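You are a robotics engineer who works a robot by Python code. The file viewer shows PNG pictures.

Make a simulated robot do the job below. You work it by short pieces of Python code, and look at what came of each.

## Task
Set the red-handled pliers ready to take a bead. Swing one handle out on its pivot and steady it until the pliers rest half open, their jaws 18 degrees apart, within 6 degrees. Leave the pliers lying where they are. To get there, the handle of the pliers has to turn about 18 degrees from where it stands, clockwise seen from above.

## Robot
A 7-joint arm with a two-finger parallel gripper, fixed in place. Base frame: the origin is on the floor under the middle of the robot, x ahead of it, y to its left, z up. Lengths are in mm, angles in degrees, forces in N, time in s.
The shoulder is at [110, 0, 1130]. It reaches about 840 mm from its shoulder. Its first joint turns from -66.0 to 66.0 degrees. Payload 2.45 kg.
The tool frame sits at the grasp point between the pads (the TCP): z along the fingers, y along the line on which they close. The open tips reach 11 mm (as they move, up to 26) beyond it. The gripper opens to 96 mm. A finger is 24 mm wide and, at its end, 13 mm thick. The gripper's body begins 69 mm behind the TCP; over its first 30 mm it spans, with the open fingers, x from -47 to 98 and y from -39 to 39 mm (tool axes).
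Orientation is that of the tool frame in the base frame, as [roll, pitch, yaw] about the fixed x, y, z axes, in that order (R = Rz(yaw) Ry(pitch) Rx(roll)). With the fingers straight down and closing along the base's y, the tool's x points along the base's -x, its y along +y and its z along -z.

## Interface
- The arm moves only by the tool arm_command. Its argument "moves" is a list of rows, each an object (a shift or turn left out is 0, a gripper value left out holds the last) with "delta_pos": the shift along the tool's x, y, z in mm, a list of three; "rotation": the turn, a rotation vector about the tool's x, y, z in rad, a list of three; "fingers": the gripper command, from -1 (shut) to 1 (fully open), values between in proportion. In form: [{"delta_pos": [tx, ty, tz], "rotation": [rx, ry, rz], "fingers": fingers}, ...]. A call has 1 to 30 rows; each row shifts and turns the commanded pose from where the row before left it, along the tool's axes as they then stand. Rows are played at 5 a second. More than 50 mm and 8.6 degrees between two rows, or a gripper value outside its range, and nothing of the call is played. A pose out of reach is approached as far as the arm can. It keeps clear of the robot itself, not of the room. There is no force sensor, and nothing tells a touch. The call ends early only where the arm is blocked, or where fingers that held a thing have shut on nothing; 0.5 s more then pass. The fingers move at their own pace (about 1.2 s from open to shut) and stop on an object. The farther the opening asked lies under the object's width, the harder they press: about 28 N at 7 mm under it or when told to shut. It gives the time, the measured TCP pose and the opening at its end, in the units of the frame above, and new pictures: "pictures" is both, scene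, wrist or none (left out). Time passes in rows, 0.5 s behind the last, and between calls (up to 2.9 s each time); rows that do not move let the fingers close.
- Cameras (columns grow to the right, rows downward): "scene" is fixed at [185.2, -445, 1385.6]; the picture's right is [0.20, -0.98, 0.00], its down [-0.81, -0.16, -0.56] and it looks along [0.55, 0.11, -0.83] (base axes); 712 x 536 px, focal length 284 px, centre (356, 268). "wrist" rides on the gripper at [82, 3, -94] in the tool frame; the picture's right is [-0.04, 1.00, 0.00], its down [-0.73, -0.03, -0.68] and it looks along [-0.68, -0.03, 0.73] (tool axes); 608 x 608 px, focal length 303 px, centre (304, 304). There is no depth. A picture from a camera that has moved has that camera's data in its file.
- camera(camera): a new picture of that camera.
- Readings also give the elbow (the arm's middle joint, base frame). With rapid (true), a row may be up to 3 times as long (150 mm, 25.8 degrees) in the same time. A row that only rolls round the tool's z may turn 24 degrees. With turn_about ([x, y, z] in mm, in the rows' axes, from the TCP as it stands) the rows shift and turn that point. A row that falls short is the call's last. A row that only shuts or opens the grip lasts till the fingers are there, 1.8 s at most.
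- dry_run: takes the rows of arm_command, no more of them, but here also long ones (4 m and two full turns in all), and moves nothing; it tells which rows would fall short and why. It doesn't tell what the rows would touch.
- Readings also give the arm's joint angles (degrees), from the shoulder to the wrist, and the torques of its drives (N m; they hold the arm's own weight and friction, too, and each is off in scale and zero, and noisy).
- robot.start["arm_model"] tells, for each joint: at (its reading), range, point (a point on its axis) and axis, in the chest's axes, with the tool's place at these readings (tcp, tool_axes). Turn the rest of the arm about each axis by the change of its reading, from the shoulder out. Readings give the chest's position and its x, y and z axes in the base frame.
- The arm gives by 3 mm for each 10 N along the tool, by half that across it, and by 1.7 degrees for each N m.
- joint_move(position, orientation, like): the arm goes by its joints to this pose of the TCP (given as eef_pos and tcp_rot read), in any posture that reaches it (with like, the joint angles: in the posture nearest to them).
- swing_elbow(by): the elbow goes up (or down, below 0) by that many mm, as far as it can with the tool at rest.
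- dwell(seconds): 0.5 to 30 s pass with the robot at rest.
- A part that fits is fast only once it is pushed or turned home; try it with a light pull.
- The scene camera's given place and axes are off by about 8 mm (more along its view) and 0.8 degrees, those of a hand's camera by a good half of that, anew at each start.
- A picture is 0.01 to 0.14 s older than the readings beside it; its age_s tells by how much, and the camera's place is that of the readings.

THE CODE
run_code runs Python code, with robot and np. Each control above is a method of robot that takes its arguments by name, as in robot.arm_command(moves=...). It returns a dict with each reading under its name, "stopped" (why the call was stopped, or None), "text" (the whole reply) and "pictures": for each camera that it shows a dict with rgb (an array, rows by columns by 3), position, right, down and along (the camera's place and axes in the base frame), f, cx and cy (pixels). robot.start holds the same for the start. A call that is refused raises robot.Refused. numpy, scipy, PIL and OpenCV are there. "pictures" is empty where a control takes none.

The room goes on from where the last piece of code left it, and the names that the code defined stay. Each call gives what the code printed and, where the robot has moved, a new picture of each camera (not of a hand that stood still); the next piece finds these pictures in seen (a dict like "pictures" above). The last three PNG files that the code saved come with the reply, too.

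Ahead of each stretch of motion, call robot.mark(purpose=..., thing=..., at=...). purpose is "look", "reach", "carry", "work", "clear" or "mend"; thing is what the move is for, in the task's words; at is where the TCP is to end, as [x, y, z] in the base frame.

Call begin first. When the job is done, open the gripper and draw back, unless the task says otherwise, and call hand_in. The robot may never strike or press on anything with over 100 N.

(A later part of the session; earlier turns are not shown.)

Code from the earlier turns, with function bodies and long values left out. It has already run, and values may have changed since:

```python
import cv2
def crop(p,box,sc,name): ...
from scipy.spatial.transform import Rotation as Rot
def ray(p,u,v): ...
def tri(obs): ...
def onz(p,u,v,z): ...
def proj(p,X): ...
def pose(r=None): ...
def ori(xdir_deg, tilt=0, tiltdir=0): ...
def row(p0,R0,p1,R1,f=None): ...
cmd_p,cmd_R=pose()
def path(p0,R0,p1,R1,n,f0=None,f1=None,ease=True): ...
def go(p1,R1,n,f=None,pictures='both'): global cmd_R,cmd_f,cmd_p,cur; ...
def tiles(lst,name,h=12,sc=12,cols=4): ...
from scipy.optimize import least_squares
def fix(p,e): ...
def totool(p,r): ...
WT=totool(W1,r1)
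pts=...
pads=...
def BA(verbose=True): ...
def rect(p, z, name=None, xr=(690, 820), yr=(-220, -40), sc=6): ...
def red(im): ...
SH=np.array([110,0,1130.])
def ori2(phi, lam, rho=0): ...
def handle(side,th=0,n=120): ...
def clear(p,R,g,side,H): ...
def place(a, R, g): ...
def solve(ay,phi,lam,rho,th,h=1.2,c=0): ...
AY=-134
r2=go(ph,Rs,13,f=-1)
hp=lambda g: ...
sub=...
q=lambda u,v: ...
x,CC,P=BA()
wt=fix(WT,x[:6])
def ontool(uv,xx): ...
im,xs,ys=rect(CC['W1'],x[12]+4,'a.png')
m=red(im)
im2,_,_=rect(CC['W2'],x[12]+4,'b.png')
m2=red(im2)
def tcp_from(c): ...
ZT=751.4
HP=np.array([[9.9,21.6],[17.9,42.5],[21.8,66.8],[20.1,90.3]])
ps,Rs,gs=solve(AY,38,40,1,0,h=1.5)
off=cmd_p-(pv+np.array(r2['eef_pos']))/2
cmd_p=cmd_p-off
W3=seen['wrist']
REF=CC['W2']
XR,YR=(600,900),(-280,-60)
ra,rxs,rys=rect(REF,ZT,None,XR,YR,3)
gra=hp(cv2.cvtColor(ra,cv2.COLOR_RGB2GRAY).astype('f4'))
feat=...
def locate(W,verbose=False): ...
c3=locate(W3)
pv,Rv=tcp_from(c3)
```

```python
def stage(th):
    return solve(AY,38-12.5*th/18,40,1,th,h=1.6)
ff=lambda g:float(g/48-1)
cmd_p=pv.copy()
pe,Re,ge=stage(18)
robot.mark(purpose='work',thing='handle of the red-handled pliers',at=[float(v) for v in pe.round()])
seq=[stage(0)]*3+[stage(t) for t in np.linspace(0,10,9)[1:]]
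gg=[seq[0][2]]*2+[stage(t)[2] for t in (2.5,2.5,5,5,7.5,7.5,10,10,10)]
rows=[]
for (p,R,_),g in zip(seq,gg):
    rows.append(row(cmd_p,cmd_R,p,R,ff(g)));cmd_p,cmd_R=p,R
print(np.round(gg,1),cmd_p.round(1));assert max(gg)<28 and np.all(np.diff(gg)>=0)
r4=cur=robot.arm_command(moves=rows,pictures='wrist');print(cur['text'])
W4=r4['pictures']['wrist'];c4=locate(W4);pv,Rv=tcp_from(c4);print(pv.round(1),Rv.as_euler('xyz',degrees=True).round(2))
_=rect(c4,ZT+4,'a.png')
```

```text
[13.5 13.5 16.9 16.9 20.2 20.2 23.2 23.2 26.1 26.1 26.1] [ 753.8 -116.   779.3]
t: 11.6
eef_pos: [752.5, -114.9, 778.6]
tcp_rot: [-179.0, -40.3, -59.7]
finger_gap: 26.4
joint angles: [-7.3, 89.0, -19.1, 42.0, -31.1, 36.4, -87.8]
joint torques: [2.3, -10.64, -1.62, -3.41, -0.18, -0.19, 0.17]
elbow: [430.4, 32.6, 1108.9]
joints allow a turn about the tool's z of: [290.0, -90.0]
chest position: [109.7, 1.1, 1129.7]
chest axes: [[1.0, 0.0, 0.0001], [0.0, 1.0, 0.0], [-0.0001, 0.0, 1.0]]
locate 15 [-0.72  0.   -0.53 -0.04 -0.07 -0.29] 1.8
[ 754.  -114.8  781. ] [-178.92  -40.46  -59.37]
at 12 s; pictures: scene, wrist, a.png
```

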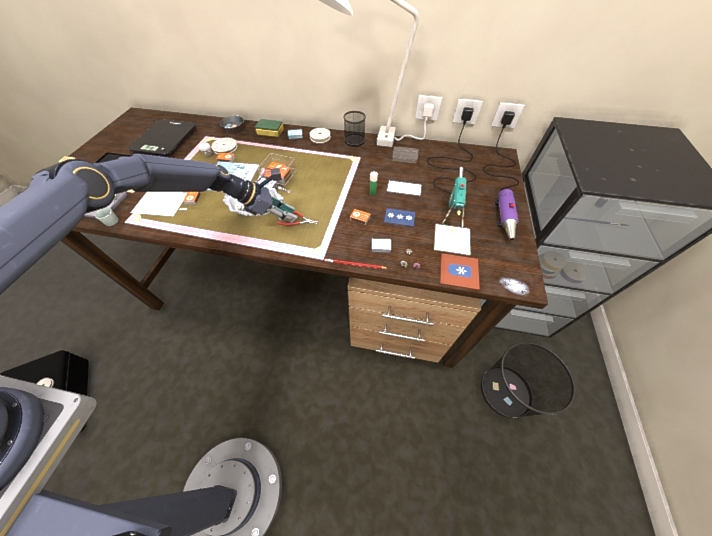

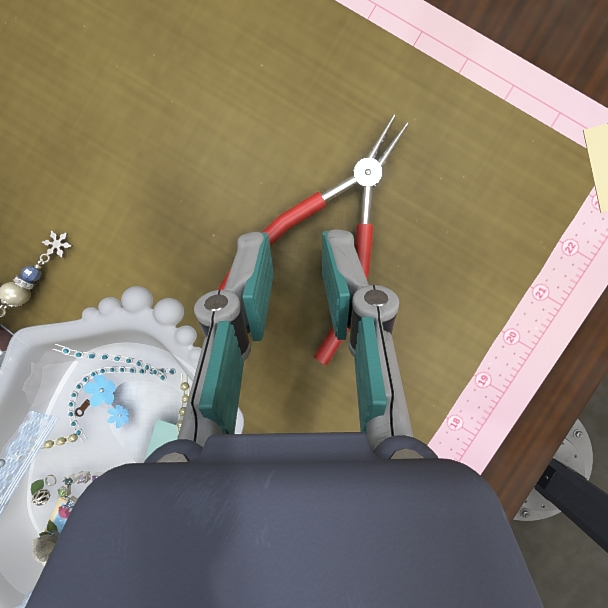

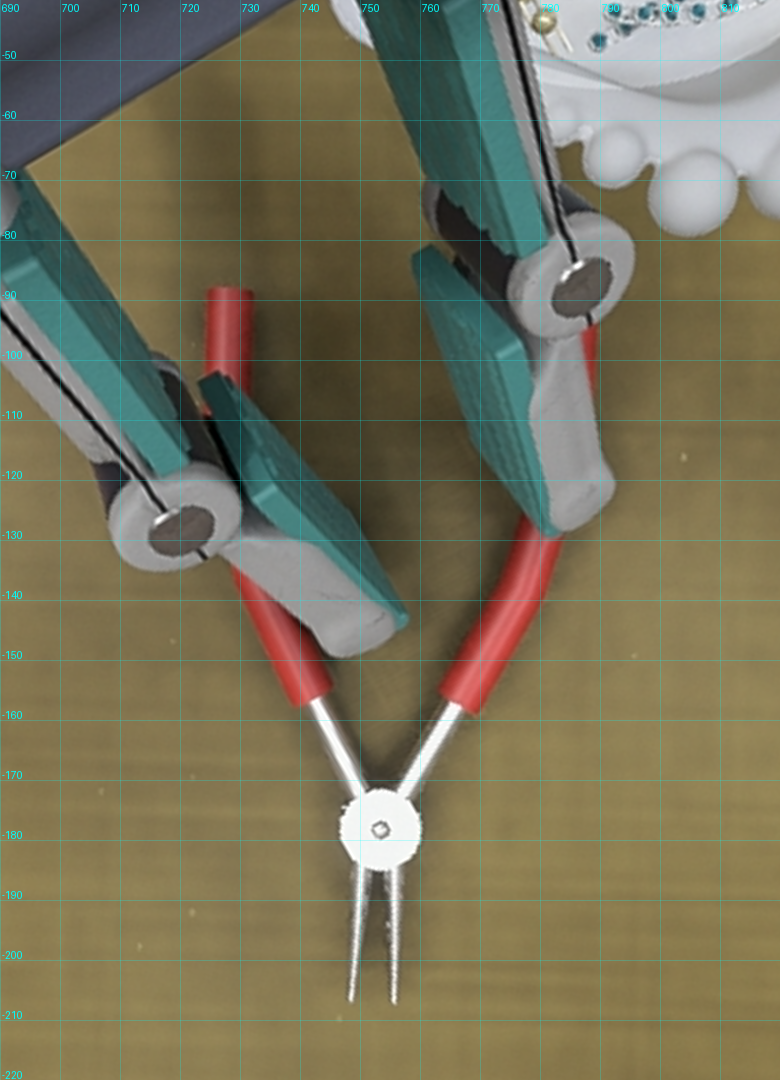

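```python
from scipy.ndimage import map_coordinates
def edges(c):
    im,xs,ys=rect(c,ZT+4);i=cv2.GaussianBlur(im,(0,0),1).astype(float)
    m=((i[...,0]-i[...,1])/(i[...,0]+10)>0.38)
    mat=((i[...,1]-i[...,2])/(i[...,1]+5)>0.2)&~m
    cs,_=cv2.findContours(m.astype('u1'),cv2.RETR_EXTERNAL,cv2.CHAIN_APPROX_NONE)
    pp=np.vstack([k[:,0] for k in cs if len(k)>40]);ok=cv2.blur(mat.astype('f4'),(11,11))[pp[:,1],pp[:,0]]>.3
    return np.c_[xs[pp[ok,0]],ys[pp[ok,1]]]
def dist(E,side,piv,th):
    a=np.radians(th);M=np.array([[np.cos(a),np.sin(a)],[-np.sin(a),np.cos(a)]]);H=(HP*[side,1])@M.T+piv
    D=[]
    for p_,q_ in zip(H[:-1],H[1:]):
        t=np.clip((E-p_)@(q_-p_)/((q_-p_)@(q_-p_)),0,1);D.append(np.linalg.norm(E-p_-t[:,None]*(q_-p_),axis=1))
    return np.min(D,0)
def angle(c,uv):
    piv=onz(c,*uv,758.4)[:2];E=edges(c);r=np.linalg.norm(E-piv,axis=1);E=E[(r>27)&(r<89)]
    o=least_squares(lambda v:np.minimum(dist(E,-1,piv,v[0]),dist(E,1,piv,v[1]))-4.05,min(([a,b] for a in range(-10,10) for b in range(-4,26)),key=lambda v:np.abs(np.minimum(dist(E,-1,piv,v[0]),dist(E,1,piv,v[1]))-4.05).sum()),loss='soft_l1',f_scale=.3)
    print('pivot',piv.round(1),'near,far cw',o.x.round(1),'open',round(o.x[1]-o.x[0],1),'rms',np.std(o.fun).round(2))
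angle(c3,(374.4,175.2));angle(c4,(368,172.1))
```

```text
pivot [ 750.4 -179.5] near,far cw [-0.3 -0. ] open 0.2 rms 0.15
pivot [ 753.3 -177.1] near,far cw [-3.2  8.3] open 11.5 rms 0.15
at 12 s; pictures: none, as the robot has not moved
```

```python
ts=np.linspace(10,16.6,7)[1:];g_end=stage(16.6)[2];g_mid=(26.1+g_end)/2
print(g_mid,g_end);assert 31<g_end<35
rows=[]
for i,(t,g) in enumerate(zip(ts,[g_mid]*3+[g_end]*3)):
    p,R,_=stage(t);p=p+np.array([.8,0,0])*(i+1)/6
    rows.append(row(cmd_p,cmd_R,p,R,ff(g)));cmd_p,cmd_R=p,R
r5=cur=robot.arm_command(moves=rows,pictures='wrist');print(cur['text'])
W5=r5['pictures']['wrist'];c5=locate(W5);pv,Rv=tcp_from(c5);print(pv.round(1),cmd_p.round(1))
_=rect(c5,ZT+4,'a.png')
def findpiv(c):
    im,xs,ys=rect(c,758.4);w=(im.min(2)>150)&(np.hypot(xs[None]-754,ys[:,None]+177)<15)
    w=cv2.morphologyEx(w.astype('u1'),cv2.MORPH_CLOSE,np.ones((9,9),'u1'));w=cv2.morphologyEx(w,cv2.MORPH_OPEN,cv2.getStructuringElement(cv2.MORPH_ELLIPSE,(51,51)))
    j,i=np.nonzero(w);return proj(c,[xs[i].mean(),ys[j].mean(),758.4])
angle(c5,findpiv(c5))
```

```text
30.075530783087736 34.05106156617547
t: 12.9
eef_pos: [759.5, -115.3, 779.5]
tcp_rot: [-179.0, -40.1, -64.0]
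finger_gap: 34.7
joint angles: [-5.4, 93.6, -17.4, 30.4, -29.1, 45.4, -88.9]
joint torques: [2.12, -10.67, -0.79, -3.89, -0.15, -0.27, 0.1]
elbow: [430.4, 20.1, 1081.7]
joints allow a turn about the tool's z of: [280.0, -90.0]
chest position: [109.7, 1.2, 1129.7]
chest axes: [[1.0, 0.0, 0.0001], [0.0, 1.0, 0.0], [-0.0001, 0.0, 1.0]]
locate 14 [-0.8  -0.08 -0.78 -0.06 -0.13 -0.2 ] 2.8
[ 759.3 -114.6  780.8] [ 759.3 -115.6  779.4]
pivot [ 755.1 -175.3] near,far cw [-5.4 14.5] open 19.9 rms 0.13
at 13 s; pictures: scene, wrist, a.png
```

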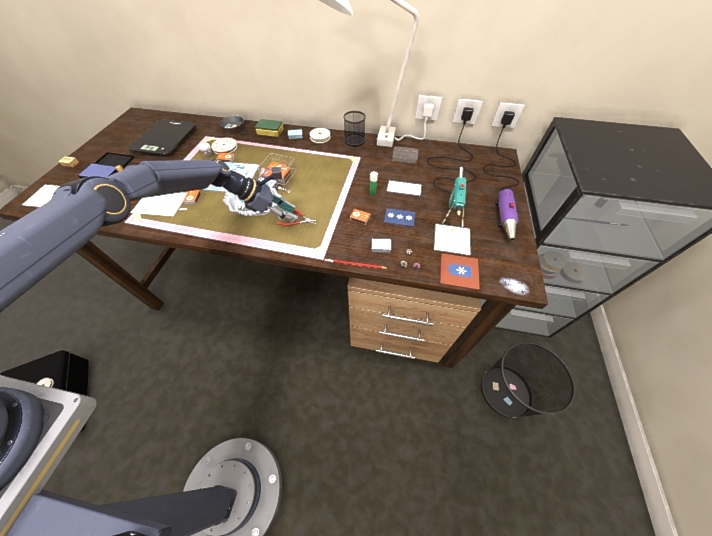

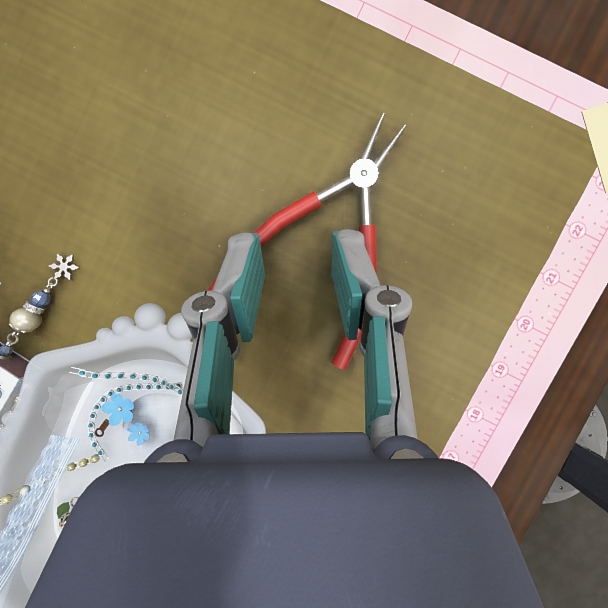

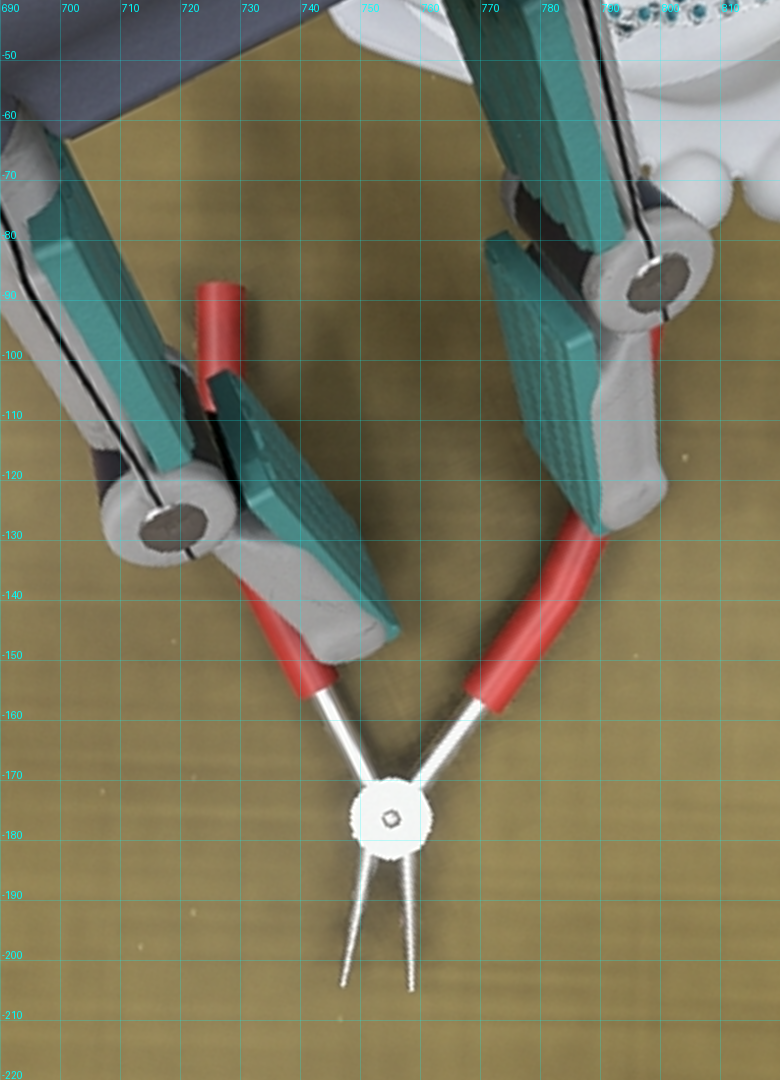

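```python
pf=cmd_p+np.array([-30,0,110])
robot.mark(purpose='clear',thing='red-handled pliers',at=[float(v) for v in pf.round()])
rows=[{'fingers':ff(28)}];pp=cmd_p.copy();n=11
for i in range(1,n+1):
    t=i/n;t=t*t*(3-2*t);p=cmd_p+np.array([-30*t*t,0,110*t])
    rows.append(row(pp,cmd_R,p,cmd_R,1 if 110*t>45 else ff(28)));pp=p
r6=cur=robot.arm_command(moves=rows,pictures='wrist');cmd_p=pp;print(cur['text'])
W6=r6['pictures']['wrist'];c6=locate(W6)
_=rect(c6,ZT+4,'a.png');angle(c6,findpiv(c6))
```

```text
t: 16.1
eef_pos: [727.7, -116.1, 887.3]
tcp_rot: [-178.4, -40.2, -64.3]
finger_gap: 95.7
joint angles: [-11.9, 69.6, -22.1, 63.4, -28.7, 35.9, -87.8]
joint torques: [0.21, -12.99, -2.62, -4.61, -0.48, 0.01, 0.1]
elbow: [416.4, 54.3, 1216.1]
joints allow a turn about the tool's z of: [310.0, -100.0]
chest position: [109.8, 1.1, 1129.7]
chest axes: [[1.0, 0.0, 0.0], [0.0, 1.0, 0.0], [0.0, 0.0, 1.0]]
locate 13 [-0.85 -0.4   0.35  0.04 -0.11 -0.17] 1.3
pivot [ 755.2 -175. ] near,far cw [-5.7 14.6] open 20.3 rms 0.19
at 16 s; pictures: scene, wrist, a.png
```

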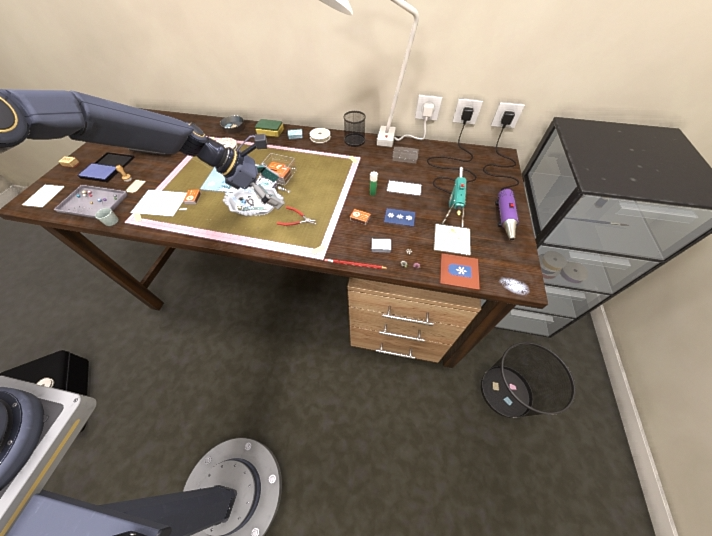

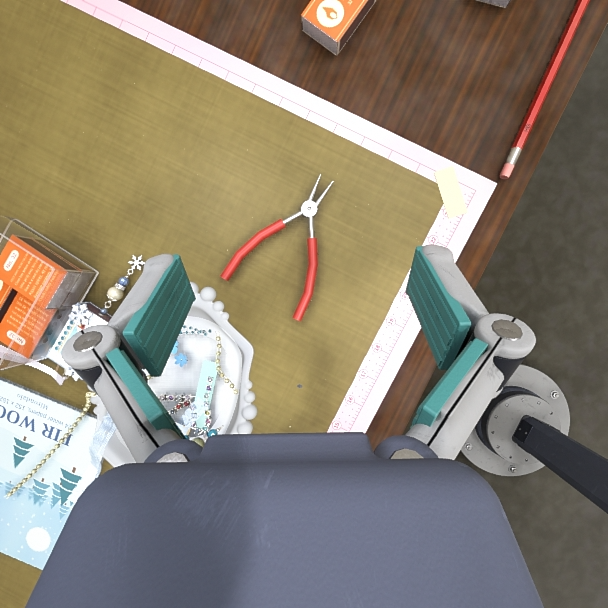

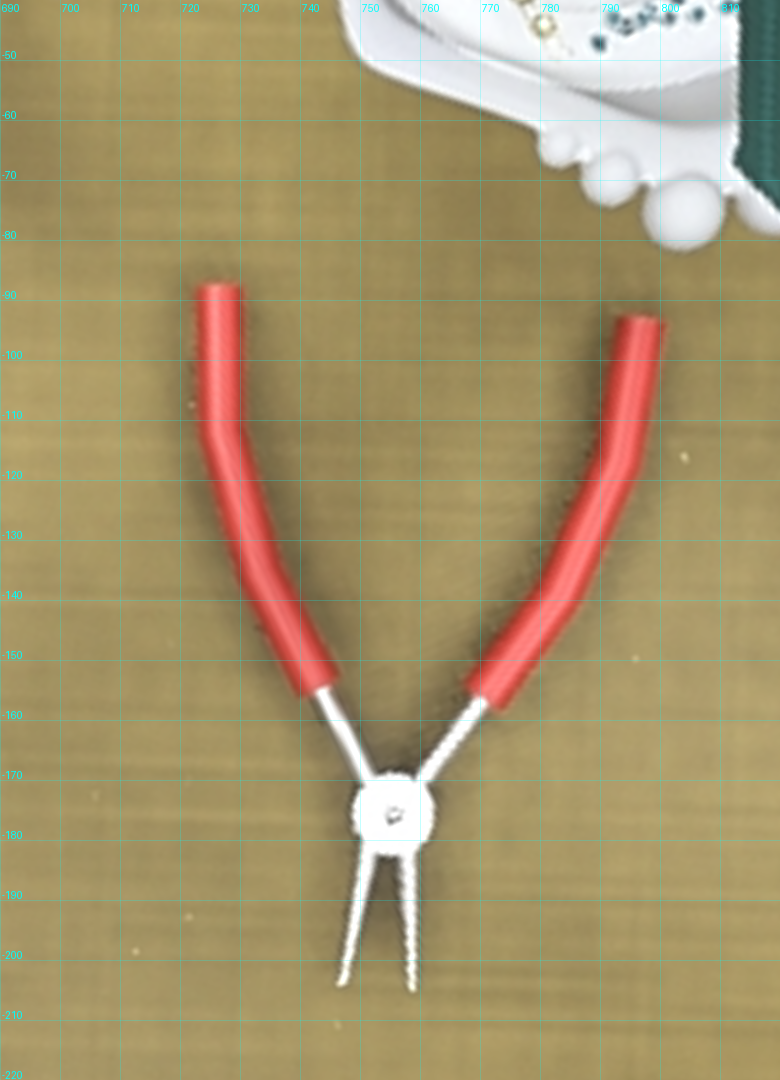

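Request:
hand_in()

```text
Handed in.
```

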